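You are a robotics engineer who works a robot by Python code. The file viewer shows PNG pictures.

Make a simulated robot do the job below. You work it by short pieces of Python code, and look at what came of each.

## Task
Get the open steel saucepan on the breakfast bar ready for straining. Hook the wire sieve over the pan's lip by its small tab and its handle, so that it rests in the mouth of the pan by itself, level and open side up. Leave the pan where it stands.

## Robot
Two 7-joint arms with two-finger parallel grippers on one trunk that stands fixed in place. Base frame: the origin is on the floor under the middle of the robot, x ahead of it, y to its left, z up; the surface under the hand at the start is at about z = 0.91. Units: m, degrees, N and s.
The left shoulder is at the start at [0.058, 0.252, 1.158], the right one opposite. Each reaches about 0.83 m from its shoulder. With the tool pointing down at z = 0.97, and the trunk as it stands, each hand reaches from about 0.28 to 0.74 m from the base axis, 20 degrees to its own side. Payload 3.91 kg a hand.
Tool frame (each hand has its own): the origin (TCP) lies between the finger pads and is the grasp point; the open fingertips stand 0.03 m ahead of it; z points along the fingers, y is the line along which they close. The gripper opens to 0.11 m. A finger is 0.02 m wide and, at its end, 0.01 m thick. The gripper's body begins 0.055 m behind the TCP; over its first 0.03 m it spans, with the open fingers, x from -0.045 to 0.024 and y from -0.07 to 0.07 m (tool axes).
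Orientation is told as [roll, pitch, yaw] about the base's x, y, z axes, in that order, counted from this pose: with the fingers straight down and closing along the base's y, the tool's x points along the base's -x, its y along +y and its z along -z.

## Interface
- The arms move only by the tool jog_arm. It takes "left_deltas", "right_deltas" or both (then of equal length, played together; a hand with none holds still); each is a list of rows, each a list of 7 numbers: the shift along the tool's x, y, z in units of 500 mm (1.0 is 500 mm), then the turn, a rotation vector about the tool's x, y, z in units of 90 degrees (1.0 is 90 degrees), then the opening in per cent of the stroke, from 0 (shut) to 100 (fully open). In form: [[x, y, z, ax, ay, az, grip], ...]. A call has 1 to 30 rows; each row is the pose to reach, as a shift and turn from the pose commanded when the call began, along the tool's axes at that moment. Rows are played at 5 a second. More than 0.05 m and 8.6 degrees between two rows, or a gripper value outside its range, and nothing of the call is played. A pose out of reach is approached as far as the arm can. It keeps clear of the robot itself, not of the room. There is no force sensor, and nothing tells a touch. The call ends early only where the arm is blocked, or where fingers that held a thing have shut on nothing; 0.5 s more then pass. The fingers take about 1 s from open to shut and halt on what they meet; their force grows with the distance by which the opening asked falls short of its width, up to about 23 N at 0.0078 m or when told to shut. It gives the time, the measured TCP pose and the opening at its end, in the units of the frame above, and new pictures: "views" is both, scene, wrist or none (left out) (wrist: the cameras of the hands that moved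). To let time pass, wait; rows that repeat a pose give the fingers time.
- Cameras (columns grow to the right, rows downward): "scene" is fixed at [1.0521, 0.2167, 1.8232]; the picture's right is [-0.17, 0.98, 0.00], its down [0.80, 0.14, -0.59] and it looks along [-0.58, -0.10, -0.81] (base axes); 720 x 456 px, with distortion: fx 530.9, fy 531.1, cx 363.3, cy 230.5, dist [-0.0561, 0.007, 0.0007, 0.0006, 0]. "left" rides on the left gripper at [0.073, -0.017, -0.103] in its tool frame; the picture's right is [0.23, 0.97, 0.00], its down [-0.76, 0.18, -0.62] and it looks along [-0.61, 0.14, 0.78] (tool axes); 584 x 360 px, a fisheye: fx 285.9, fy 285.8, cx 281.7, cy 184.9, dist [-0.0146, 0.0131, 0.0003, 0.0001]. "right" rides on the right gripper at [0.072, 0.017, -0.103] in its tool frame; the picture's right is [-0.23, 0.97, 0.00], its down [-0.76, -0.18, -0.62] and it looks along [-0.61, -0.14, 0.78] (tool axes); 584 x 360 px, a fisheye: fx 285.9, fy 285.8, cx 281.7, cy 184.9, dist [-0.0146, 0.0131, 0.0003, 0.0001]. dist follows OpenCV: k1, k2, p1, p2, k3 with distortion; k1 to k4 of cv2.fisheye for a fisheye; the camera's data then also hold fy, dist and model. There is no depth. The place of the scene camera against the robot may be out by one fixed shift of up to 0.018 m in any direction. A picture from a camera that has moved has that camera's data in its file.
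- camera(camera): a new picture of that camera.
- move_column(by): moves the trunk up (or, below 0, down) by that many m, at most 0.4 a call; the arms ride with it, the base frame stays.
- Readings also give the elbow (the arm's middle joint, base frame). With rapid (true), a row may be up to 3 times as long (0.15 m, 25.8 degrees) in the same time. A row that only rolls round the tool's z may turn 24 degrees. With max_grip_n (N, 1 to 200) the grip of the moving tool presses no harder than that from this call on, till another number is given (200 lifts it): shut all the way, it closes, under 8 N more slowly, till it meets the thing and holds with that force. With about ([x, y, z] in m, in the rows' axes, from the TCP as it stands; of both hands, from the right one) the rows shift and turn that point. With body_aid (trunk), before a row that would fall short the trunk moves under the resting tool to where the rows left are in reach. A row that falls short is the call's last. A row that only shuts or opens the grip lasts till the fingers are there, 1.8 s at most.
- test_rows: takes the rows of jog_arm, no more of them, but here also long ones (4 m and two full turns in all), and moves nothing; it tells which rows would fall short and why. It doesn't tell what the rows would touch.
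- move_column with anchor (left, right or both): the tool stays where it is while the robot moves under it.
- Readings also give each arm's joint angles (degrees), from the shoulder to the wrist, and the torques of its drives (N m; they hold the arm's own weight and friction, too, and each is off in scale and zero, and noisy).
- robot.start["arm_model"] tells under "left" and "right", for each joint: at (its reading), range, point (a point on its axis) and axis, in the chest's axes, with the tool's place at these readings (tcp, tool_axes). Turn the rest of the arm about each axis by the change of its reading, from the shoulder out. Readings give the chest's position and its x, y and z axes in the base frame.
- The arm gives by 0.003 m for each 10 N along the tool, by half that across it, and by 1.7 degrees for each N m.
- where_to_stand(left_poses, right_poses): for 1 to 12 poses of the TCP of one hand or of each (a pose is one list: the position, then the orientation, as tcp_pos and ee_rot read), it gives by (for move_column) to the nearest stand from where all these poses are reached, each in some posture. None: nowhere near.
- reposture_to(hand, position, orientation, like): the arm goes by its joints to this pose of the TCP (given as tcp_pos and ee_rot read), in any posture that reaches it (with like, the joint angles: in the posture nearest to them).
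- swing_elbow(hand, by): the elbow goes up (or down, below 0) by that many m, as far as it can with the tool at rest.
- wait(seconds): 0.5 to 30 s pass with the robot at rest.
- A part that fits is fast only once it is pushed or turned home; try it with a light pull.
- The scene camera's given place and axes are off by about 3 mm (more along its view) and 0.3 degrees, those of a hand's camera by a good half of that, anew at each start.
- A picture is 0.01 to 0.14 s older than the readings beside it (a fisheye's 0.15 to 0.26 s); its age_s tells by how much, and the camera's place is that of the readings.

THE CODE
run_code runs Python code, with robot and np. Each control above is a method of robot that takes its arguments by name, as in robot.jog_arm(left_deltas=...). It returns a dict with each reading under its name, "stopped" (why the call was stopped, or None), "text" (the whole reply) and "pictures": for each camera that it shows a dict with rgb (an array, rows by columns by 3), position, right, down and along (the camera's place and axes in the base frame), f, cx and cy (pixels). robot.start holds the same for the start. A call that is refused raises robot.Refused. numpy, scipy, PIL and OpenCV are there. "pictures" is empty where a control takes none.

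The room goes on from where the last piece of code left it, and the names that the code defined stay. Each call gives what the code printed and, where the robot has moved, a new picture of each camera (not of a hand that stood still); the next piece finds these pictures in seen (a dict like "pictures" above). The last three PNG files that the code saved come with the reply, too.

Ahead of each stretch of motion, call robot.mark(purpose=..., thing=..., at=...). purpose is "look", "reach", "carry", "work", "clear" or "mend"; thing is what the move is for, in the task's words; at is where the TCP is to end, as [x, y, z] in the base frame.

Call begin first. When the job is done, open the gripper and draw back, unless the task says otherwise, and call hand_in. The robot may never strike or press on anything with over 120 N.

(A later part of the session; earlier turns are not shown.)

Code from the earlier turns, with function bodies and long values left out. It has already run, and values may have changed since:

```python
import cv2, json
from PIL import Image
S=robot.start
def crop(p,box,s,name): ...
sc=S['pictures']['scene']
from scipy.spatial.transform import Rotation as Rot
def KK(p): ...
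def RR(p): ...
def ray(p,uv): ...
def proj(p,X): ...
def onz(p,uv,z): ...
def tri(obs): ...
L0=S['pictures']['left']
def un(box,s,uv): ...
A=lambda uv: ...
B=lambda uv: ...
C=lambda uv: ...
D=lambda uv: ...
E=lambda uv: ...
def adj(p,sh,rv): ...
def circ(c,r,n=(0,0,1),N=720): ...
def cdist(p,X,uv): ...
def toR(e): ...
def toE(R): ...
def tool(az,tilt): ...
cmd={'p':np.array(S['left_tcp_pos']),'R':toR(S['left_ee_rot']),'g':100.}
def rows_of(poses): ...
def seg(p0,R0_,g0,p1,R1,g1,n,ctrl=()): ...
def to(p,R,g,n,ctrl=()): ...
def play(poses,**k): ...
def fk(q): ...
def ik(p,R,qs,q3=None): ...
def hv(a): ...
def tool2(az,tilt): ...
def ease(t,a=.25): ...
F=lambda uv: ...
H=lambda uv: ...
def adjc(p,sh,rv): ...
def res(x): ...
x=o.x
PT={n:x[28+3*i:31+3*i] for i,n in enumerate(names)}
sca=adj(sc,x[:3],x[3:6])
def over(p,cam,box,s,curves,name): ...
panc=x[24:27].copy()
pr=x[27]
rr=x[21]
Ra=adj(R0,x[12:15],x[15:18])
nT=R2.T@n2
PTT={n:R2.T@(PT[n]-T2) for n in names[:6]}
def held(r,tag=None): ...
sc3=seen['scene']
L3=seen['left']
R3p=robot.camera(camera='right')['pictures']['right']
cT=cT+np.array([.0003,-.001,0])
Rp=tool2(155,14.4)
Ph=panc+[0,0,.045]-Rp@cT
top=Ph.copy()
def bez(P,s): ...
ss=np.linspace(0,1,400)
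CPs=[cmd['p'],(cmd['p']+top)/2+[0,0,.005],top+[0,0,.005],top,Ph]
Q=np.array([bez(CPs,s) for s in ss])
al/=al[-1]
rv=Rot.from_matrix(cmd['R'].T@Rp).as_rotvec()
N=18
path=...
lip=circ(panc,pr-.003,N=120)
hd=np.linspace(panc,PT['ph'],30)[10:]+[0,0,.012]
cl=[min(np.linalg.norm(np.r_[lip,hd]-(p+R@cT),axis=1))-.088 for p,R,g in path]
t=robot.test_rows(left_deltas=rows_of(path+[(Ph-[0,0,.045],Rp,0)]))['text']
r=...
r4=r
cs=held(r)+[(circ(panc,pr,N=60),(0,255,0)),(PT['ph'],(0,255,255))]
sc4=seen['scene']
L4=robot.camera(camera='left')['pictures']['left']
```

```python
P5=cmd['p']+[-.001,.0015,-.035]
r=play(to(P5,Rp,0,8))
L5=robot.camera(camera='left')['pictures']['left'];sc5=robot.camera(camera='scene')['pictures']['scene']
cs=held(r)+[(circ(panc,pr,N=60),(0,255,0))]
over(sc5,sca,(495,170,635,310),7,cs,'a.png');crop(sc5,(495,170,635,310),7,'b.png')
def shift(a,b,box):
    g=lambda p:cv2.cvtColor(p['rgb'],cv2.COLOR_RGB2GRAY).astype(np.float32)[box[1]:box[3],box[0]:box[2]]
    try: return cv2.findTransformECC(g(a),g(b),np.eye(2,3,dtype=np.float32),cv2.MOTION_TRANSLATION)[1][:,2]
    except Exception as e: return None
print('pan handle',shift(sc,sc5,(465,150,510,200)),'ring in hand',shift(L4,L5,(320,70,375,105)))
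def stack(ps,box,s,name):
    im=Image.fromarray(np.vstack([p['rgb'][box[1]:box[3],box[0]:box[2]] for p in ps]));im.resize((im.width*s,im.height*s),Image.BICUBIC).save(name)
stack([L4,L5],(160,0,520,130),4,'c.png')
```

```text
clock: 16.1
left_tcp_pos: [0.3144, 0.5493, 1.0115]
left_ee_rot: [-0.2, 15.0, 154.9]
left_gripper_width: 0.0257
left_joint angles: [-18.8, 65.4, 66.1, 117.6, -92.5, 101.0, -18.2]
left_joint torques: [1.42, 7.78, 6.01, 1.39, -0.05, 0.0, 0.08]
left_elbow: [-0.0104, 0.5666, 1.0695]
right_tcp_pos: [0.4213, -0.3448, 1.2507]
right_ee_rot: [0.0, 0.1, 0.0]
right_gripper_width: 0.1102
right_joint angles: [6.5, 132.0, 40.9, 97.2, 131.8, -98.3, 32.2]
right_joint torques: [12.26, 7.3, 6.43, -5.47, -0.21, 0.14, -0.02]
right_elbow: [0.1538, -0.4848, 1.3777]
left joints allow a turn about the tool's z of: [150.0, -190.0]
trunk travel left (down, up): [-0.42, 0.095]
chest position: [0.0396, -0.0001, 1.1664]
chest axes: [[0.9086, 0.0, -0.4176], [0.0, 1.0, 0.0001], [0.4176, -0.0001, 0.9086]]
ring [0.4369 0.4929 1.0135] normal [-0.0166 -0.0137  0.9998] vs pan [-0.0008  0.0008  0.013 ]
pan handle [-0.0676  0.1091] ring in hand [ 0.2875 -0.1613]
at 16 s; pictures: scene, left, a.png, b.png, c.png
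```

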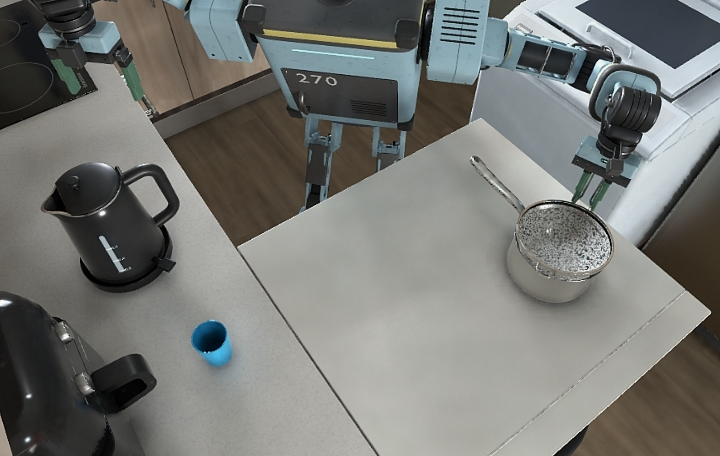

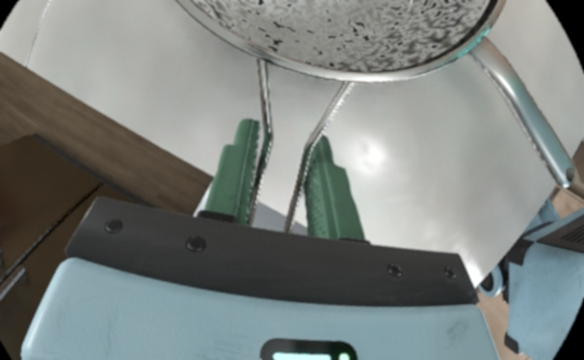

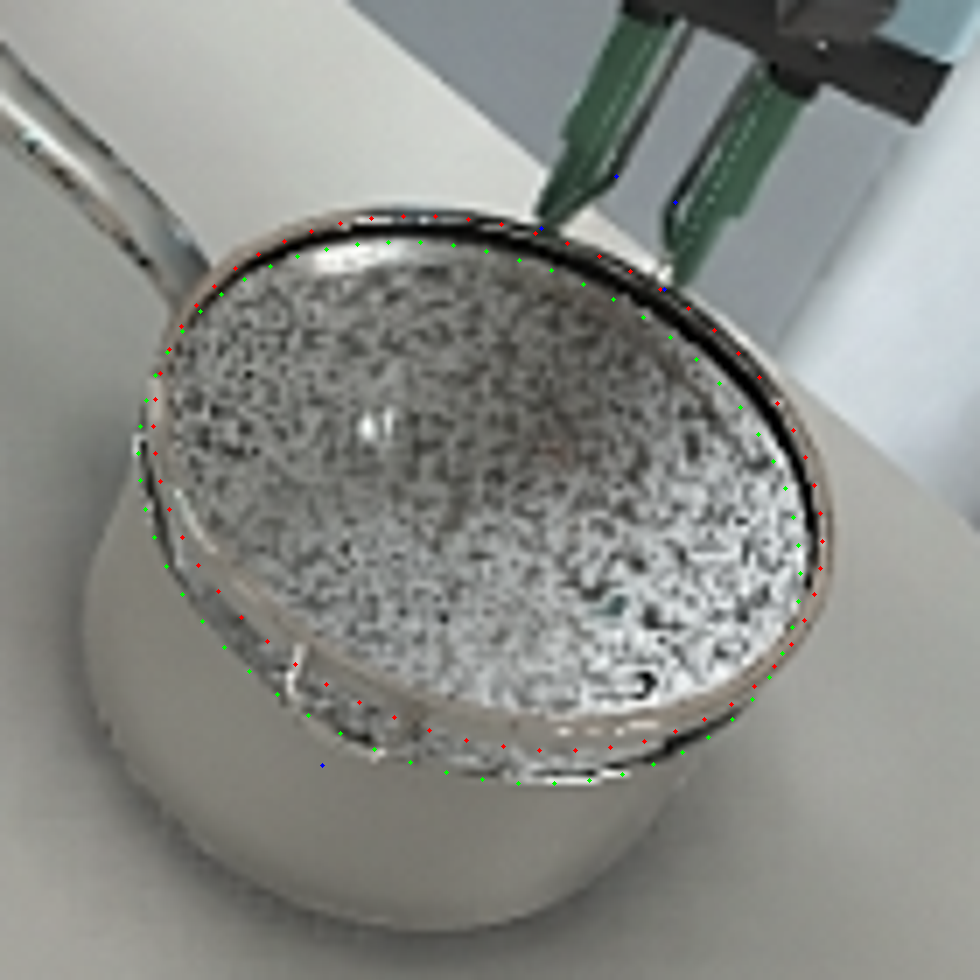

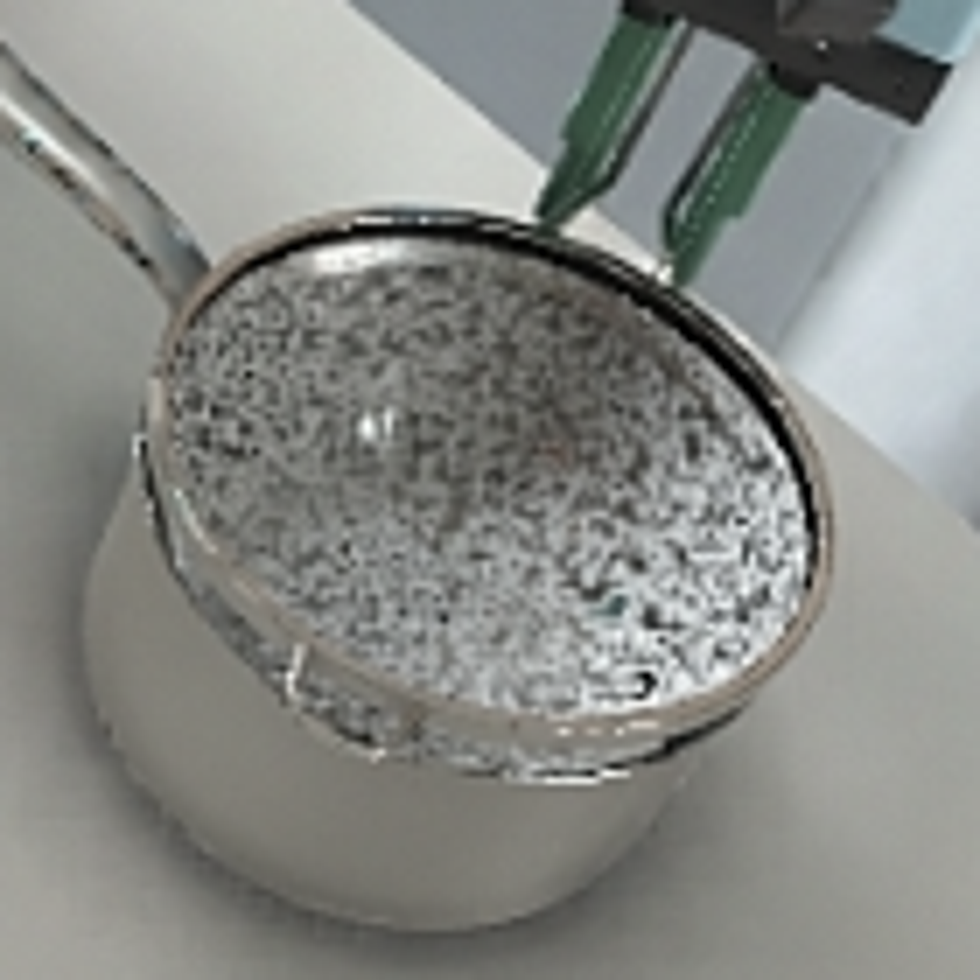

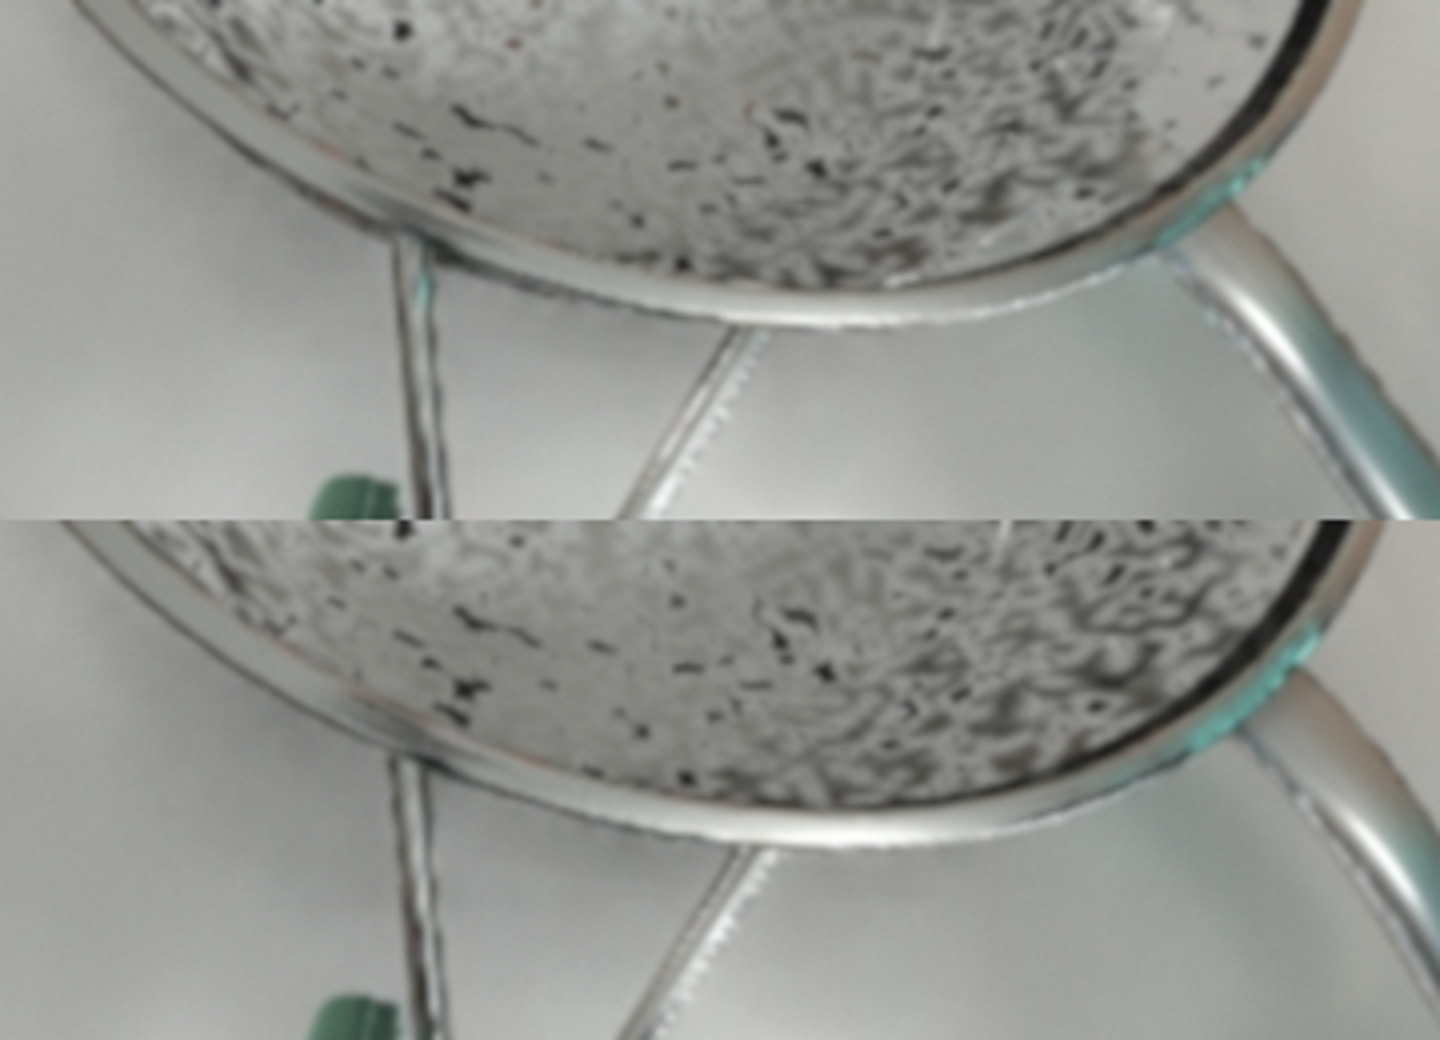

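```python
r5=r
from scipy.ndimage import map_coordinates, gaussian_filter
print(L5['position'],L4['position'])
T5=np.array(r['left_tcp_pos']);R5=toR(r['left_ee_rot']);T4=np.array(r4['left_tcp_pos']);R4=toR(r4['left_ee_rot'])
J=lambda uv:un((495,170),7,uv)
# inner top edge of near side and outer edge of far side
out4=J([(440,142),(330,160),(240,208),(175,290),(540,150),(660,195),(760,265),(830,355),(864,460),(850,560)])
in4=J([(225,495),(290,570),(380,633),(480,672),(600,688),(700,672)])
out5=J([(410,208),(310,220),(225,264),(168,330),(510,218),(630,260),(730,328),(800,420),(834,530),(820,620)])
in5=J([(200,515),(270,596),(360,660),(460,700),(570,716),(680,702)])
K4=lambda uv:un((160,0),4,uv)
h4=K4([(75,2),(180,105),(300,190),(600,305),(850,326),(1050,288),(1200,222),(1310,110),(1362,5)])
h5=K4(np.array([(58,522),(180,635),(300,712),(600,818),(850,846),(1050,818),(1200,752),(1330,628),(1386,525)])-[0,520])
# camera in tool frame
Lt=dict(L5);Lt['position']=np.array([.073,-.017,-.103]);M0=toR(S['left_ee_rot'])
for k in('right','down','along'):Lt[k]=M0.T@L0[k]
Lt=adjc(Lt,x[6:9],x[9:12])
for a in (0,1,2,3,4,5):
    M=Rot.from_rotvec([0,np.radians(a),0]).as_matrix();pv=np.array([-.005,0,0]);c=pv+M@(cT-pv);n=M@nT
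    if a==0:
        print('ref',cdist(Lt,circ(c,.0897,n),h4).round(1),cdist(sca,circ(T4+R4@c,.0897,R4@n),out4).round(1),cdist(sca,circ(T4+R4@c,.086,R4@n),in4).round(1))
    print(a,T5+R5@c-panc,R5@n);print('   ',cdist(Lt,circ(c,.0897,n),h5).round(1),cdist(sca,circ(T5+R5@c,.0897,R5@n),out5).round(1),cdist(sca,circ(T5+R5@c,.086,R5@n),in5).round(1))
```

```text
[0.3602 0.5454 1.1305] [0.3623 0.5431 1.1636]
ref [-0.7  0.3  1.6  1.5  0.  -1.4  0.6  0.7  0.4] [-0.2 -0.3 -0.   0.8  0.1 -0.2 -0.4 -0.8 -0.8 -0.5] [-0.1 -0.3 -0.2 -0.1  0.1  0.1]
0 [-0.0008  0.0008  0.013 ] [-0.0166 -0.0137  0.9998]
    [ 2.5  2.3  2.  -0.2  0.   1.   2.7  4.6  6.1] [0.3 0.7 0.4 0.3 0.4 0.7 1.  0.6 0.8 0.9] [-2.8 -4.2 -4.6 -4.5 -4.  -2.7]
1 [-0.0009  0.0008  0.0154] [-0.0324 -0.0063  0.9995]
    [ 2.1  2.1  1.9 -0.3 -0.2  0.4  1.6  2.7  3.6] [-0.   0.3  0.1  0.2  0.1  0.4  0.6  0.2  0.3  0.8] [-1.9 -3.  -3.2 -3.2 -2.9 -2. ]
2 [-0.001   0.0008  0.0179] [-0.0482  0.001   0.9988]
    [ 1.6  1.8  1.7 -0.5 -0.6 -0.2  0.4  0.7  1.1] [-0.4 -0.1 -0.3  0.1 -0.3  0.   0.2 -0.3 -0.1  0.6] [-0.9 -1.7 -1.8 -1.9 -1.8 -1.3]
3 [-0.0011  0.0009  0.0203] [-0.064   0.0084  0.9979]
    [ 1.1  1.6  1.5 -0.7 -0.9 -0.9 -0.7 -1.2 -1.5] [-0.8 -0.6 -0.7  0.1 -0.6 -0.3 -0.2 -0.8 -0.5  0.5] [ 0.1 -0.4 -0.4 -0.5 -0.6 -0.5]
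4 [-0.0013  0.001   0.0227] [-0.0798  0.0158  0.9967]
    [ 0.6  1.2  1.2 -0.9 -1.3 -1.6 -1.9 -3.2 -4. ] [-1.2 -1.  -1.   0.1 -1.  -0.7 -0.6 -1.3 -1.   0.4] [1.2 1.  1.1 1.  0.7 0.4]
5 [-0.0015  0.0011  0.0252] [-0.0955  0.0232  0.9952]
    [ 0.   0.8  1.  -1.2 -1.7 -2.3 -3.2 -5.2 -6.6] [-1.7 -1.5 -1.4  0.1 -1.3 -1.  -1.  -1.8 -1.4  0.4] [2.3 2.4 2.6 2.5 2.  1.3]
at 16 s; pictures: none, as the robot has not moved
```

```python
def avg(cam,n=8):
    ps=[robot.camera(camera=cam)['pictures'][cam] for _ in range(n)];q=dict(ps[0]);q['rgb']=np.mean([p['rgb'] for p in ps],0).round().astype(np.uint8);return q
sc5=avg('scene');L5=avg('left')
def polar(p,cam,c,n,angs,r0=.074,r1=.100):
    n=np.array(n,float);n/=np.linalg.norm(n);a=np.cross([0,1,0],n);a/=np.linalg.norm(a);b=np.cross(n,a)
    t=np.radians(angs);rs=np.arange(r1,r0,-.0001)
    X=c+rs[:,None,None]*(np.cos(t)[None,:,None]*a+np.sin(t)[None,:,None]*b)
    uv=proj(cam,X.reshape(-1,3)).reshape(len(rs),len(t),2).astype(np.float32)
    im=cv2.remap(p['rgb'],uv[...,0],uv[...,1],cv2.INTER_CUBIC)
    for rv_,col in((.09,(255,0,0)),(.085,(0,255,0)),(.08,(0,0,255))): im[int(round((r1-rv_)/.0001))-1:int(round((r1-rv_)/.0001))+1,::15]=col;im[int(round((r1-rv_)/.0001))-1:int(round((r1-rv_)/.0001))+1,1::15]=col
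    return im
M=Rot.from_rotvec([0,np.radians(3),0]).as_matrix();c5=T5+R5@(pv+M@(cT-pv));n5=R5@M@nT;c4=T4+R4@cT;n4=R4@nT
an=np.arange(0,360,.25)
Image.fromarray(np.vstack([polar(sc,sca,panc,(0,0,1),an),polar(sc4,sca,c4,n4,an),polar(sc5,sca,c5,n5,an),polar(sc5,sca,panc,(0,0,1),an)])).save('a.png')
def camat(T,R):
    q=dict(Lt);q['position']=T+R@Lt['position']
    for k in('right','down','along'):q[k]=R@Lt[k]
    return q
an=np.arange(95,215,1/12)
Image.fromarray(np.vstack([polar(L4,camat(T4,R4),c4,n4,an),polar(L4,camat(T4,R4),panc,(0,0,1),an),polar(L5,camat(T5,R5),c5,n5,an),polar(L5,camat(T5,R5),panc,(0,0,1),an)])).save('b.png')
stack([L3,L4,L5],(240,40,400,95),8,'c.png')
```

```text
at 16 s; pictures: a.png, b.png, c.png
```

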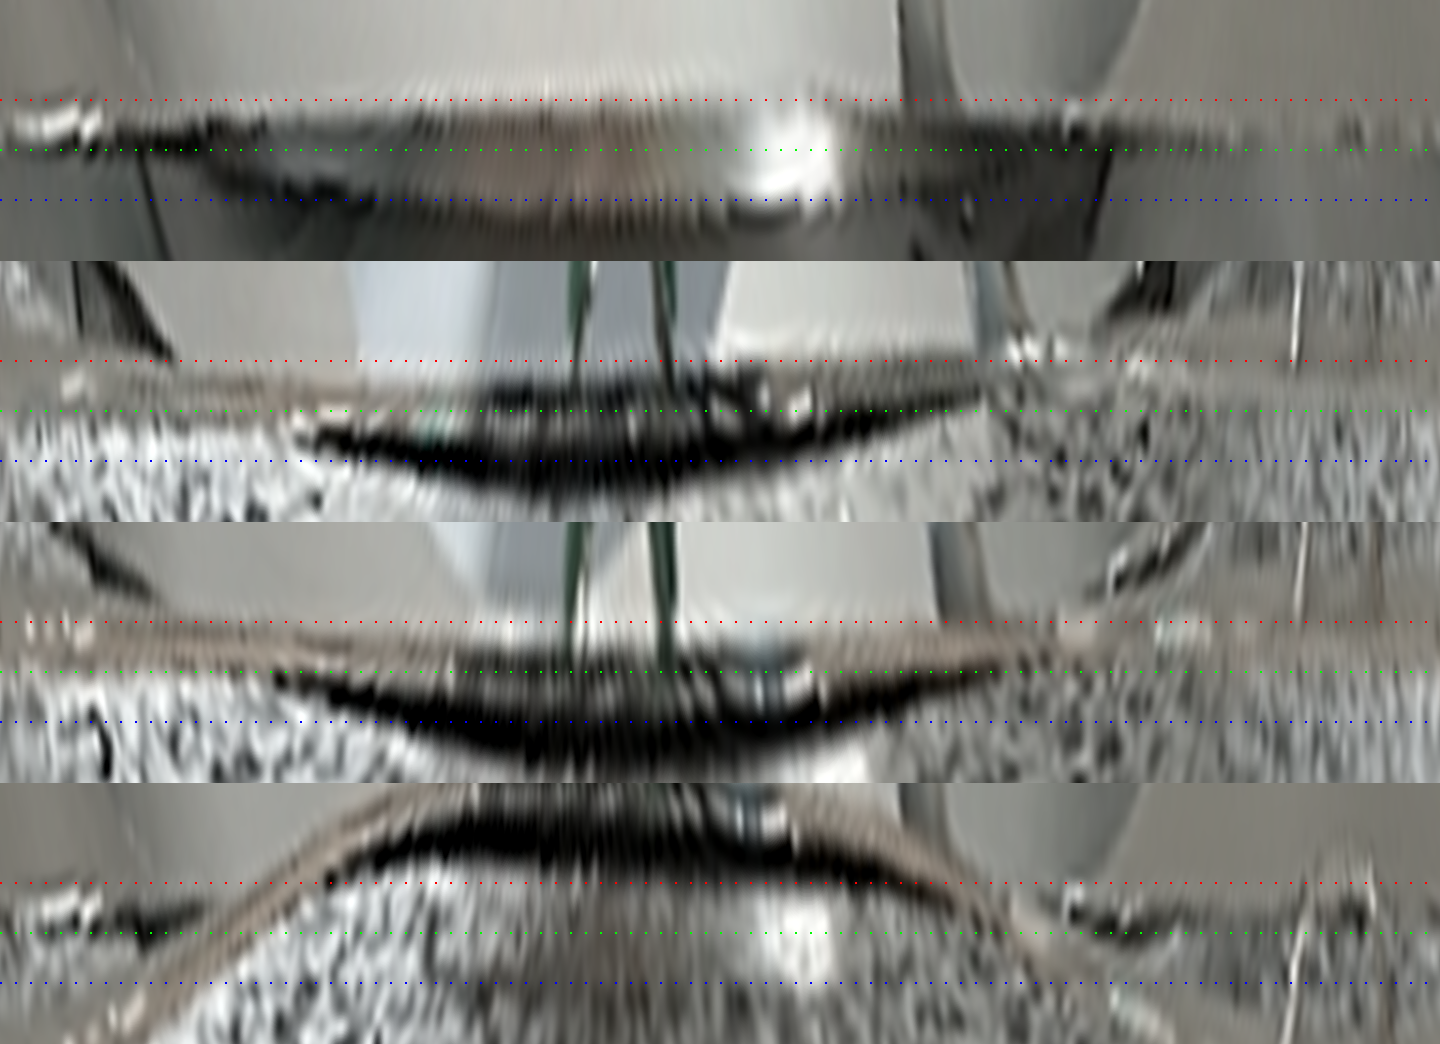

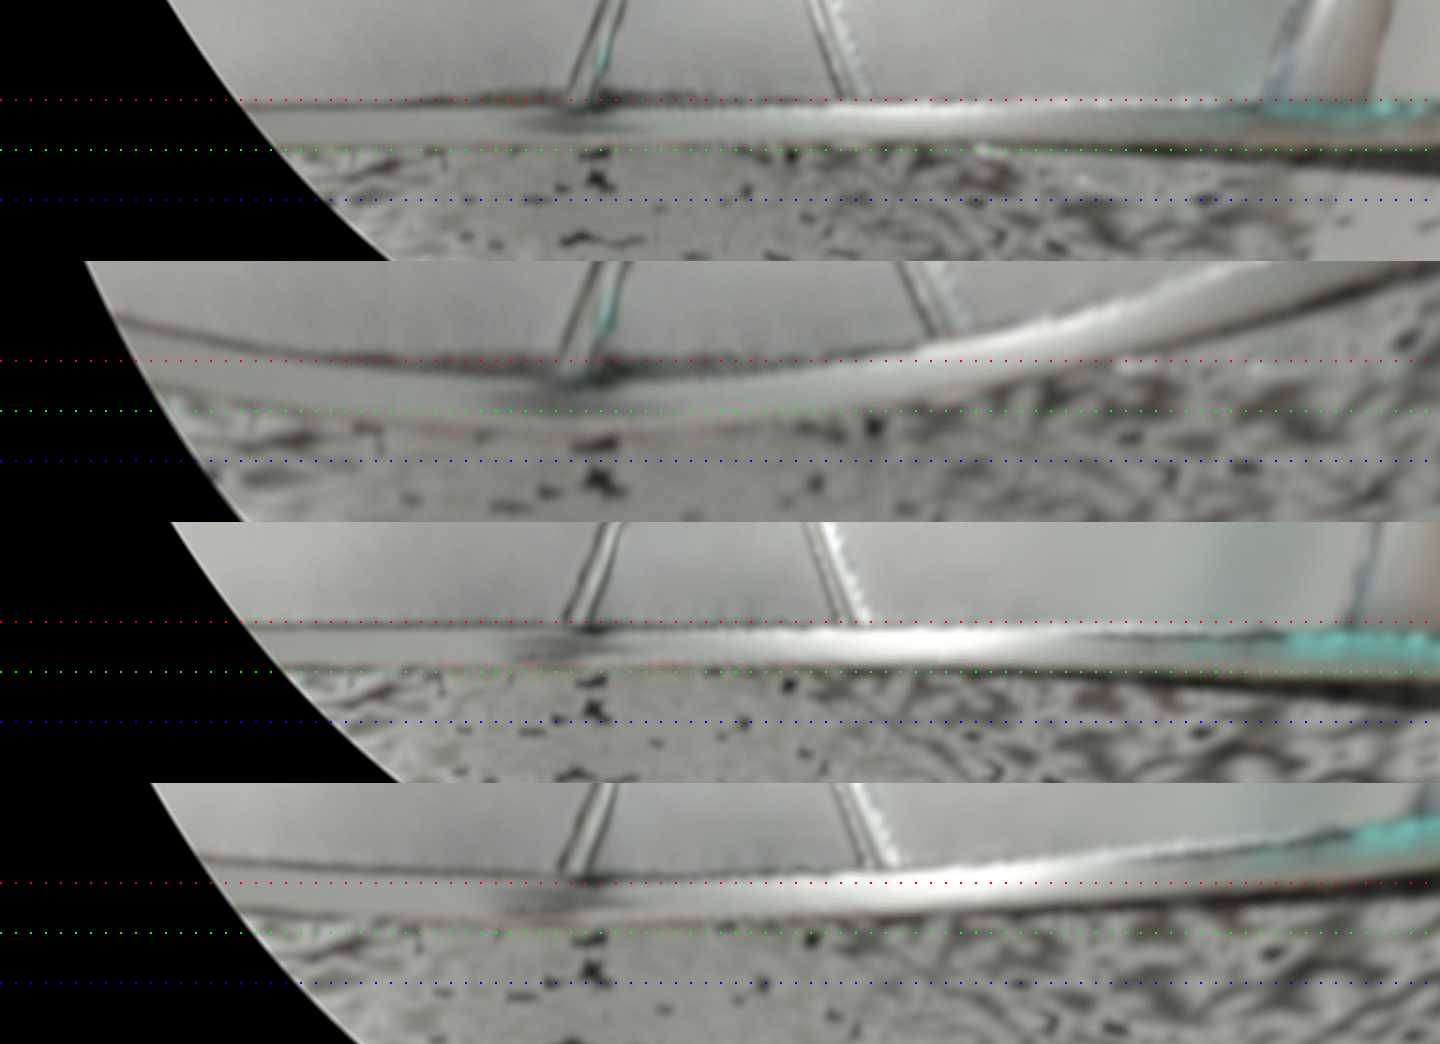

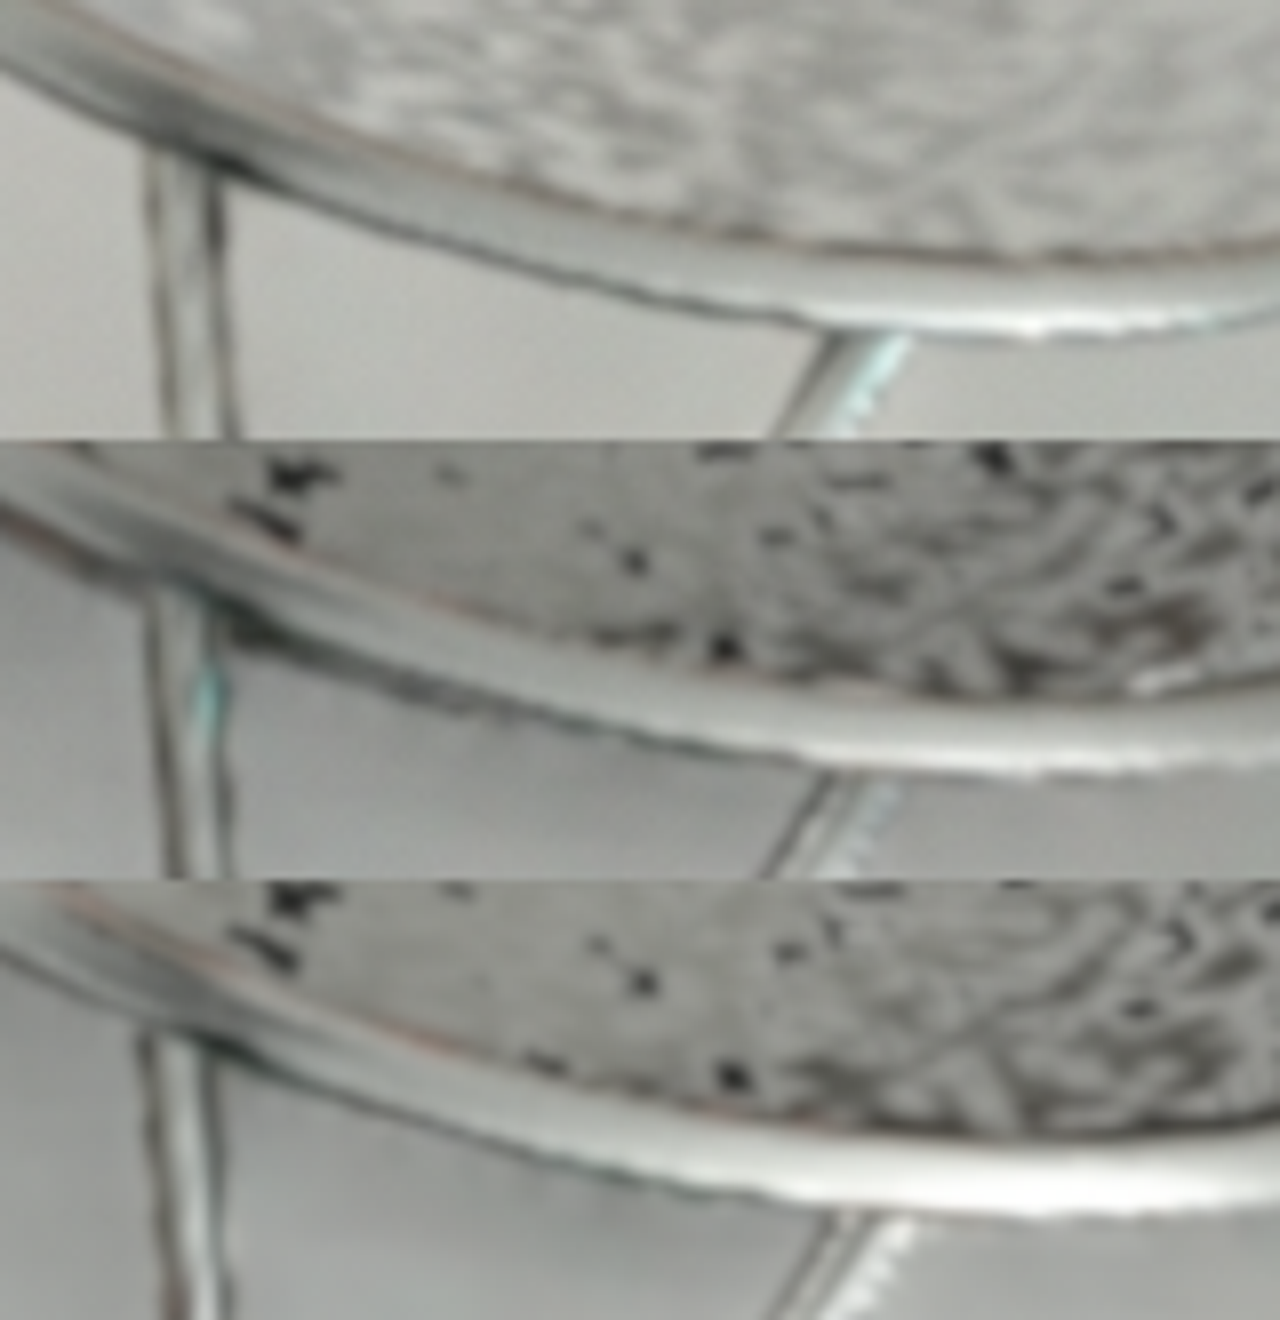

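```python
P6=cmd['p']+hv(155)*.0013+[0,0,.0045];R6=tool2(155,11.2)
r=play(to(P6,R6,0,5));r6=r
L6=avg('left',4);sc6=avg('scene',4)
T6=np.array(r['left_tcp_pos']);R6m=toR(r['left_ee_rot'])
c6=T6+R6m@(pv+M@(cT-pv));n6=R6m@M@nT;print(c6-panc,n6)
print('pan handle',shift(sc,sc6,(465,150,510,200)))
over(sc6,sca,(495,170,635,310),7,[(circ(c6,rr,n6,60),(255,0,0)),(circ(panc,pr,N=60),(0,255,0))],'a.png');crop(sc6,(495,170,635,310),7,'b.png')
stack([L5,L6],(160,0,520,130),4,'c.png')
```

```text
clock: 17.4
left_tcp_pos: [0.3136, 0.5491, 1.0151]
left_ee_rot: [-0.1, 11.7, 154.7]
left_gripper_width: 0.0256
left_joint angles: [-19.3, 67.5, 66.1, 116.9, -92.4, 103.2, -17.3]
left_joint torques: [1.52, 7.84, 6.69, -0.08, -0.39, 0.3, 0.15]
left_elbow: [-0.0048, 0.5706, 1.0793]
right_tcp_pos: [0.4215, -0.3449, 1.2507]
right_ee_rot: [0.0, 0.1, 0.0]
right_gripper_width: 0.1102
right_joint angles: [6.5, 132.0, 40.9, 97.2, 131.8, -98.3, 32.2]
right_joint torques: [12.6, 7.37, 6.34, -5.32, -0.19, 0.16, -0.02]
right_elbow: [0.1538, -0.4848, 1.3777]
left joints allow a turn about the tool's z of: [150.0, -190.0]
trunk travel left (down, up): [-0.42, 0.095]
chest position: [0.0399, -0.0003, 1.1663]
chest axes: [[0.9085, 0.0001, -0.4179], [0.0, 1.0, 0.0002], [0.4179, -0.0002, 0.9085]]
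[-0.0019  0.0001  0.0162] [-0.0112 -0.0144  0.9998]
pan handle [-0.0993 -0.0412]
at 17 s; pictures: scene, left, a.png, b.png, c.png
```

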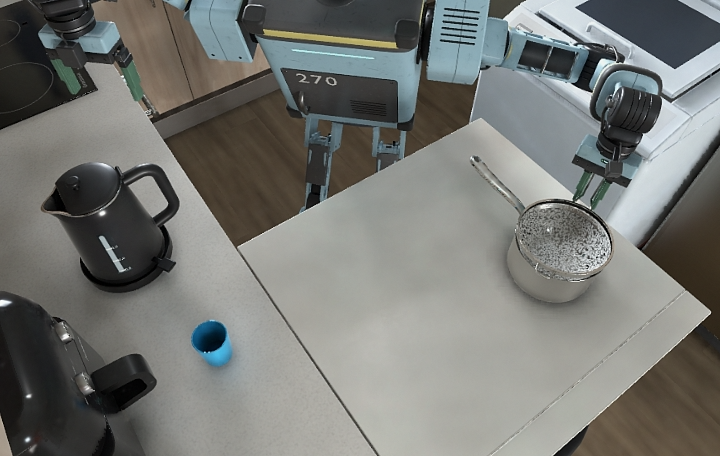

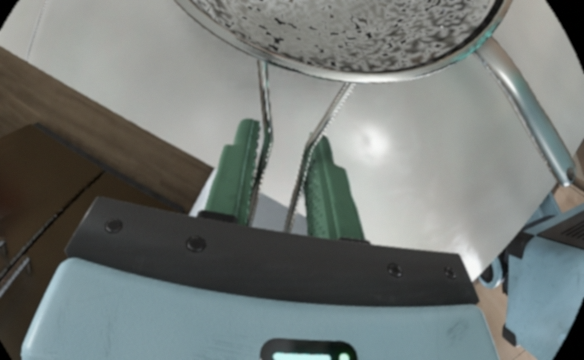

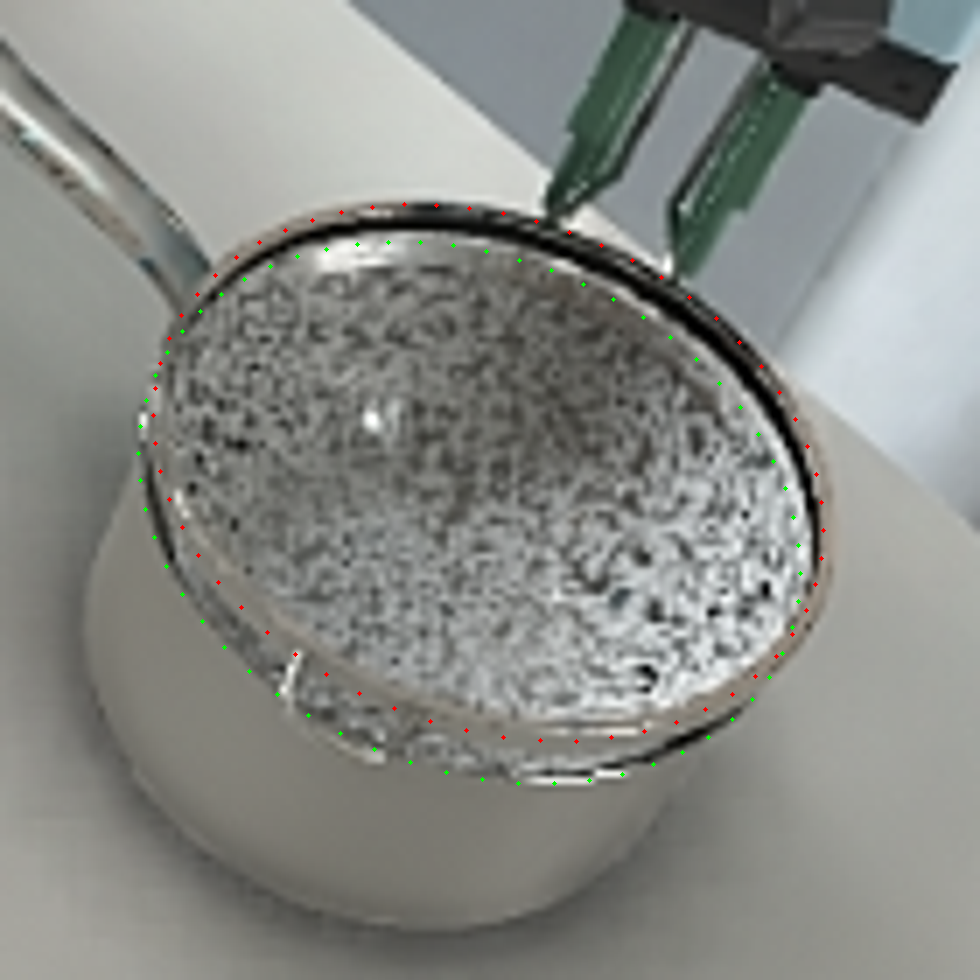

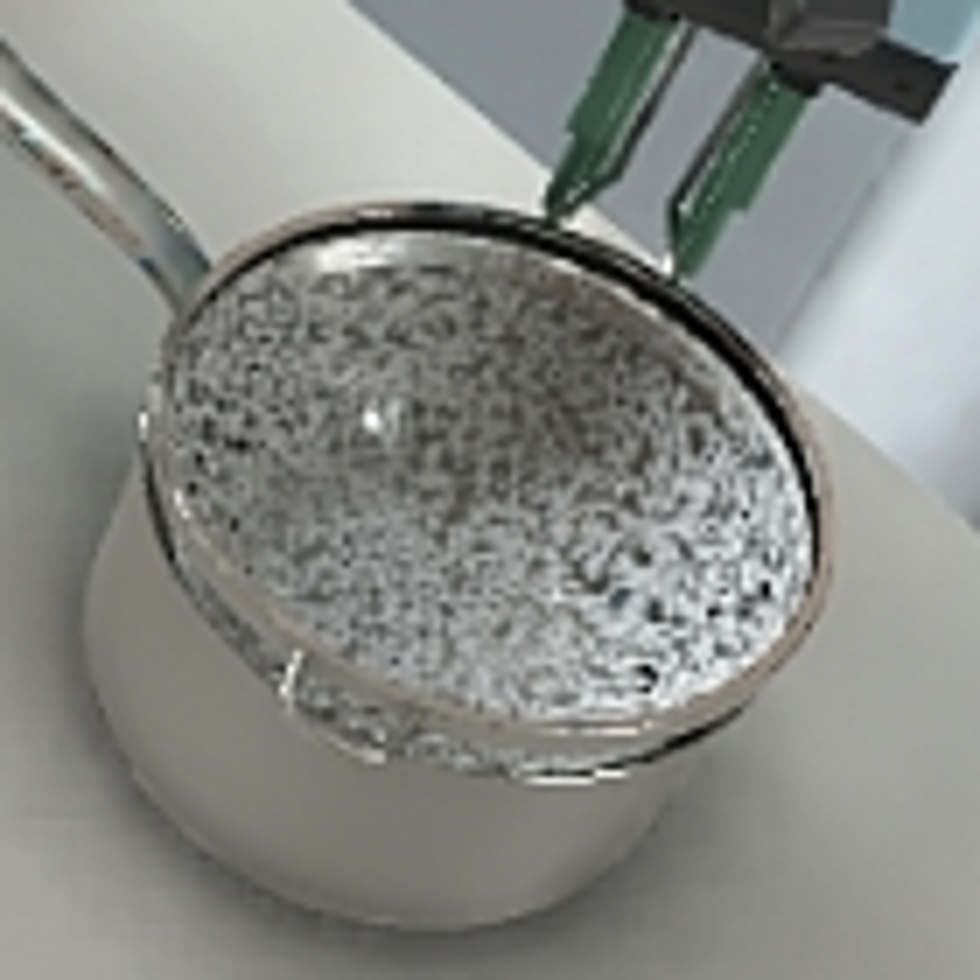

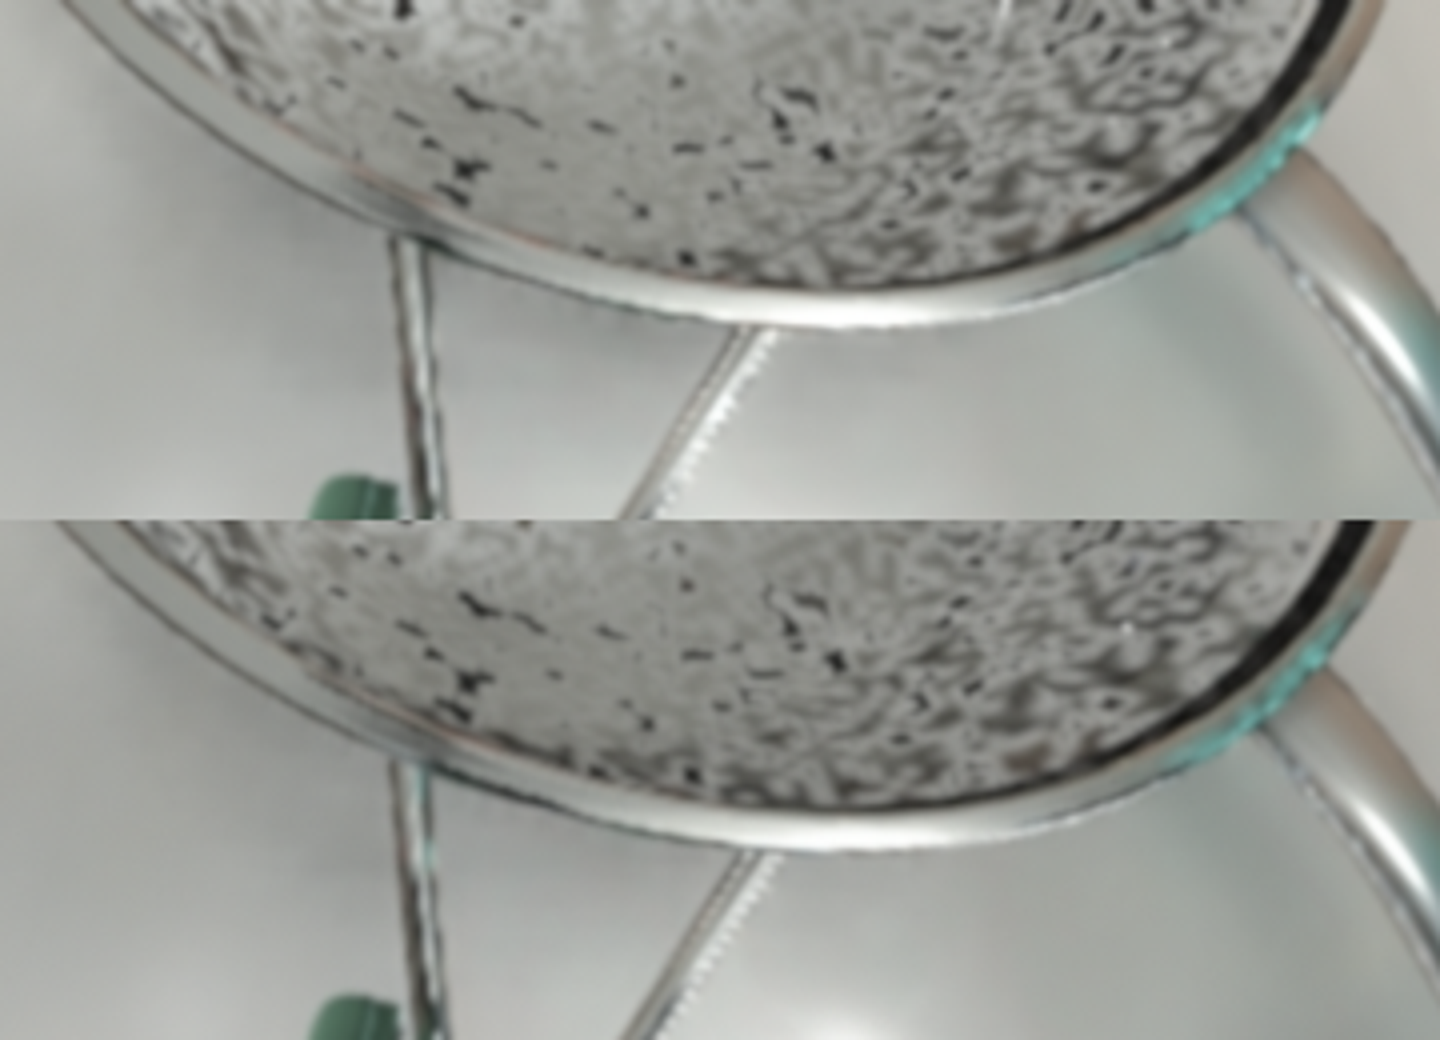

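```python
P7=cmd['p']+[0,0,.0048]-hv(155)*.0004;R7=tool2(155,9.8)
r=play(to(P7,R7,0,4));r7=r
L7=avg('left',3);sc7=avg('scene',4)
print('pan handle',shift(sc,sc7,(465,150,510,200)))
c7=panc+[-.001,.0008,.0203]
over(sc7,sca,(495,170,635,310),7,[(circ(c7,.0855,N=60),(255,0,0)),(circ(c7,.0893,N=60),(0,0,255))],'a.png')
stack([L6,L7],(160,0,520,130),4,'c.png')
```

```text
clock: 18.4
left_tcp_pos: [0.3136, 0.5509, 1.0194]
left_ee_rot: [0.0, 10.4, 154.7]
left_gripper_width: 0.0256
left_joint angles: [-19.5, 68.8, 66.2, 116.5, -92.1, 104.6, -16.7]
left_joint torques: [2.88, 8.35, 7.44, 0.86, -0.13, -0.22, 0.18]
left_elbow: [0.0004, 0.5697, 1.0808]
right_tcp_pos: [0.4214, -0.3447, 1.2508]
right_ee_rot: [0.0, 0.1, 0.0]
right_gripper_width: 0.1102
right_joint angles: [6.5, 132.0, 40.9, 97.2, 131.8, -98.3, 32.2]
right_joint torques: [12.55, 7.5, 6.34, -5.36, -0.19, 0.12, -0.02]
right_elbow: [0.1538, -0.4848, 1.3777]
left joints allow a turn about the tool's z of: [150.0, -190.0]
trunk travel left (down, up): [-0.42, 0.095]
chest position: [0.0398, -0.0, 1.1663]
chest axes: [[0.9085, 0.0, -0.4178], [0.0, 1.0, 0.0], [0.4178, 0.0, 0.9085]]
pan handle [-0.0973 -0.0479]
at 18 s; pictures: scene, left, a.png, c.png
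```

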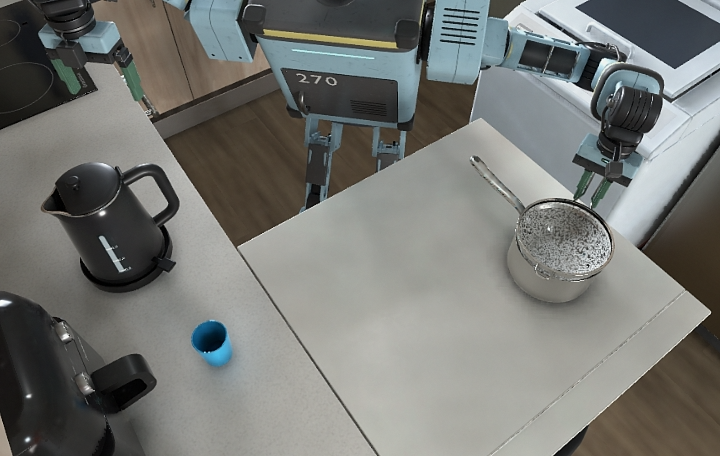

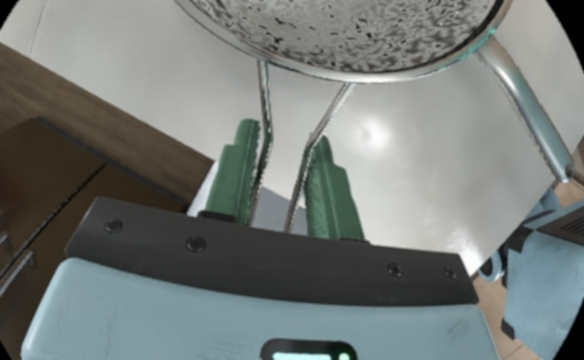

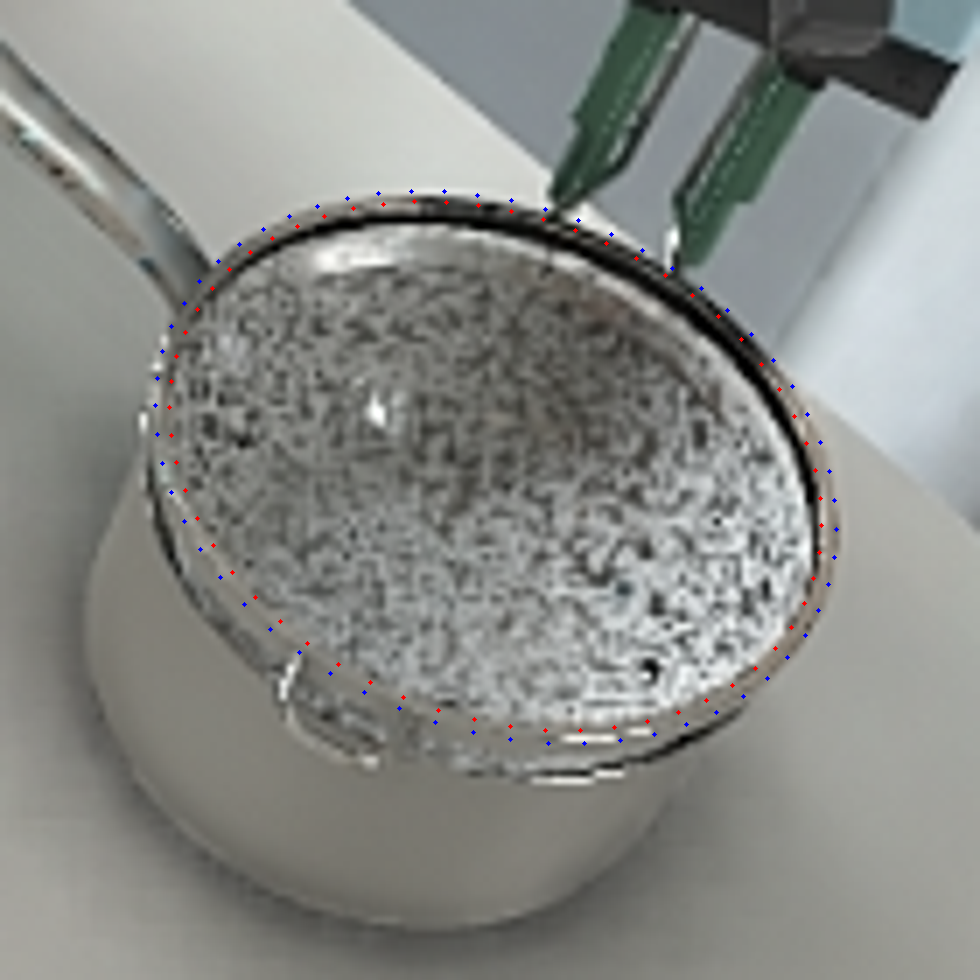

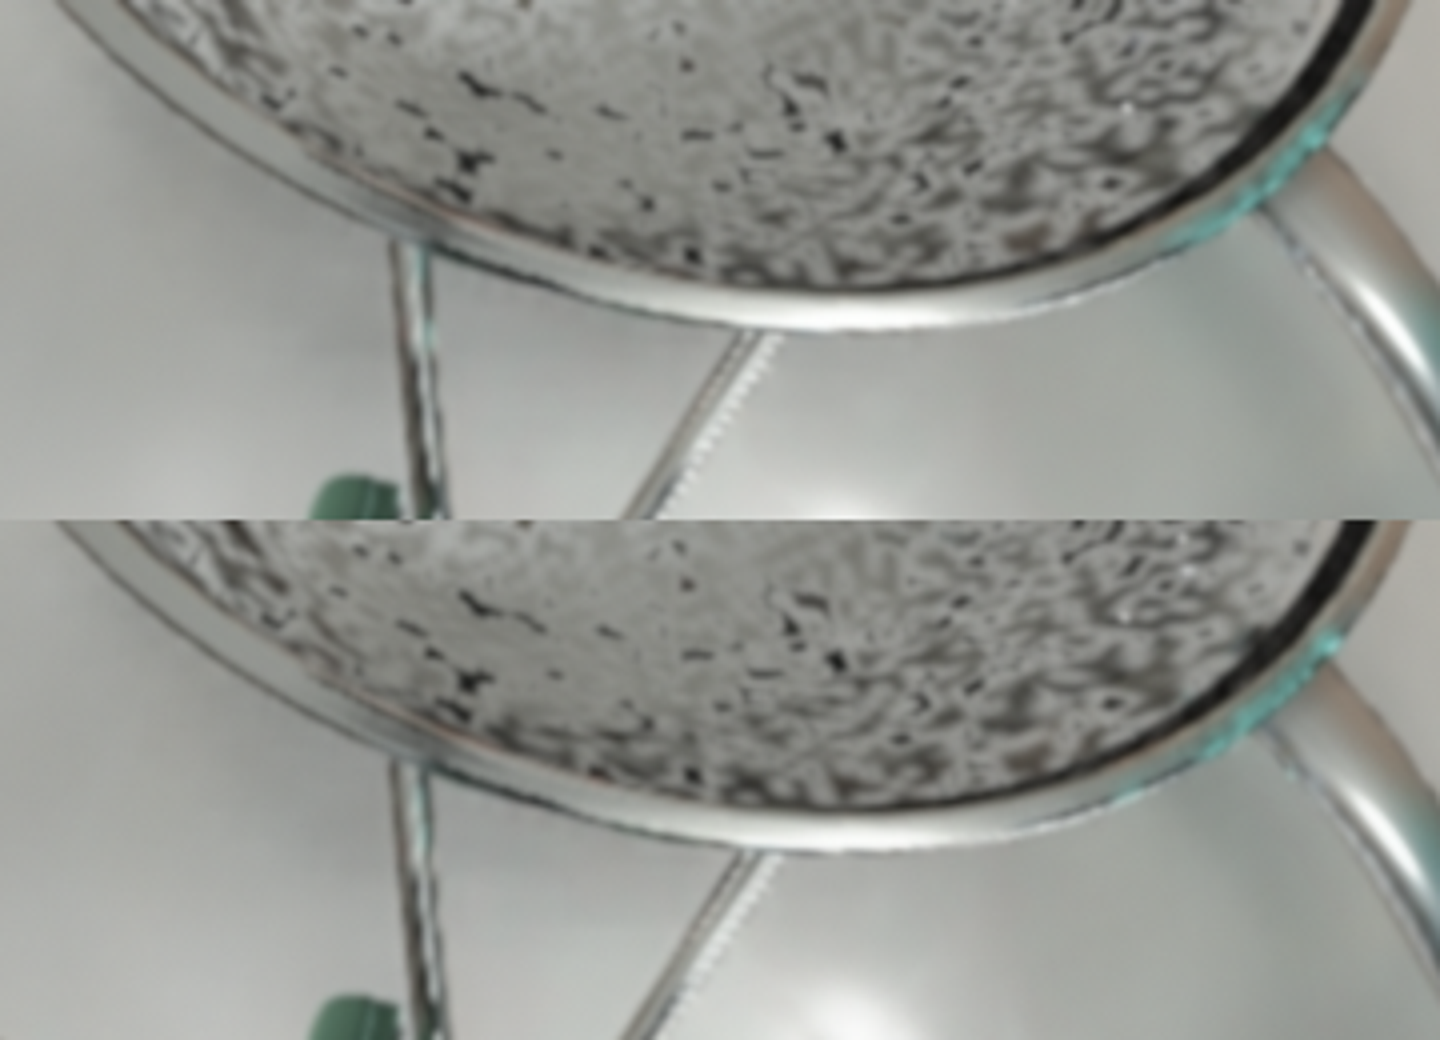

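```python
Pend=cmd['p']-cmd['R'][:,2]*.14
robot.mark(purpose="clear",thing="the wire sieve",at=Pend.tolist())
r=play([(cmd['p'],cmd['R'],60)])
L8=avg('left',3);sc8=avg('scene',4)
print('pan handle',shift(sc,sc8,(465,150,510,200)))
over(sc8,sca,(495,170,635,310),7,[(circ(c7,.0855,N=60),(255,0,0)),(circ(c7,.0893,N=60),(0,0,255))],'a.png')
stack([L7,L8],(160,0,520,130),4,'c.png')
pth=to(Pend,cmd['R'],100,8);print(robot.test_rows(left_deltas=rows_of(pth))['text'])
```

```text
clock: 19.2
left_tcp_pos: [0.3136, 0.5508, 1.0196]
left_ee_rot: [0.0, 10.3, 154.7]
left_gripper_width: 0.0655
left_joint angles: [-19.5, 68.8, 66.2, 116.5, -92.1, 104.6, -16.6]
left_joint torques: [2.6, 7.74, 6.83, 0.96, 0.03, -0.18, 0.1]
left_elbow: [0.0004, 0.5697, 1.0808]
right_tcp_pos: [0.4213, -0.3447, 1.2508]
right_ee_rot: [0.0, 0.1, 0.0]
right_gripper_width: 0.1102
right_joint angles: [6.5, 132.0, 40.9, 97.2, 131.8, -98.3, 32.2]
right_joint torques: [12.45, 7.23, 6.29, -5.28, -0.2, 0.16, -0.03]
right_elbow: [0.1538, -0.4848, 1.3777]
left joints allow a turn about the tool's z of: [150.0, -190.0]
trunk travel left (down, up): [-0.42, 0.095]
chest position: [0.0397, -0.0, 1.1664]
chest axes: [[0.9086, 0.0, -0.4177], [0.0, 1.0, 0.0], [0.4177, 0.0, 0.9086]]
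pan handle [-0.0667 -0.0525]
every row is in reach
at 19 s; pictures: scene, left, a.png, c.png
```

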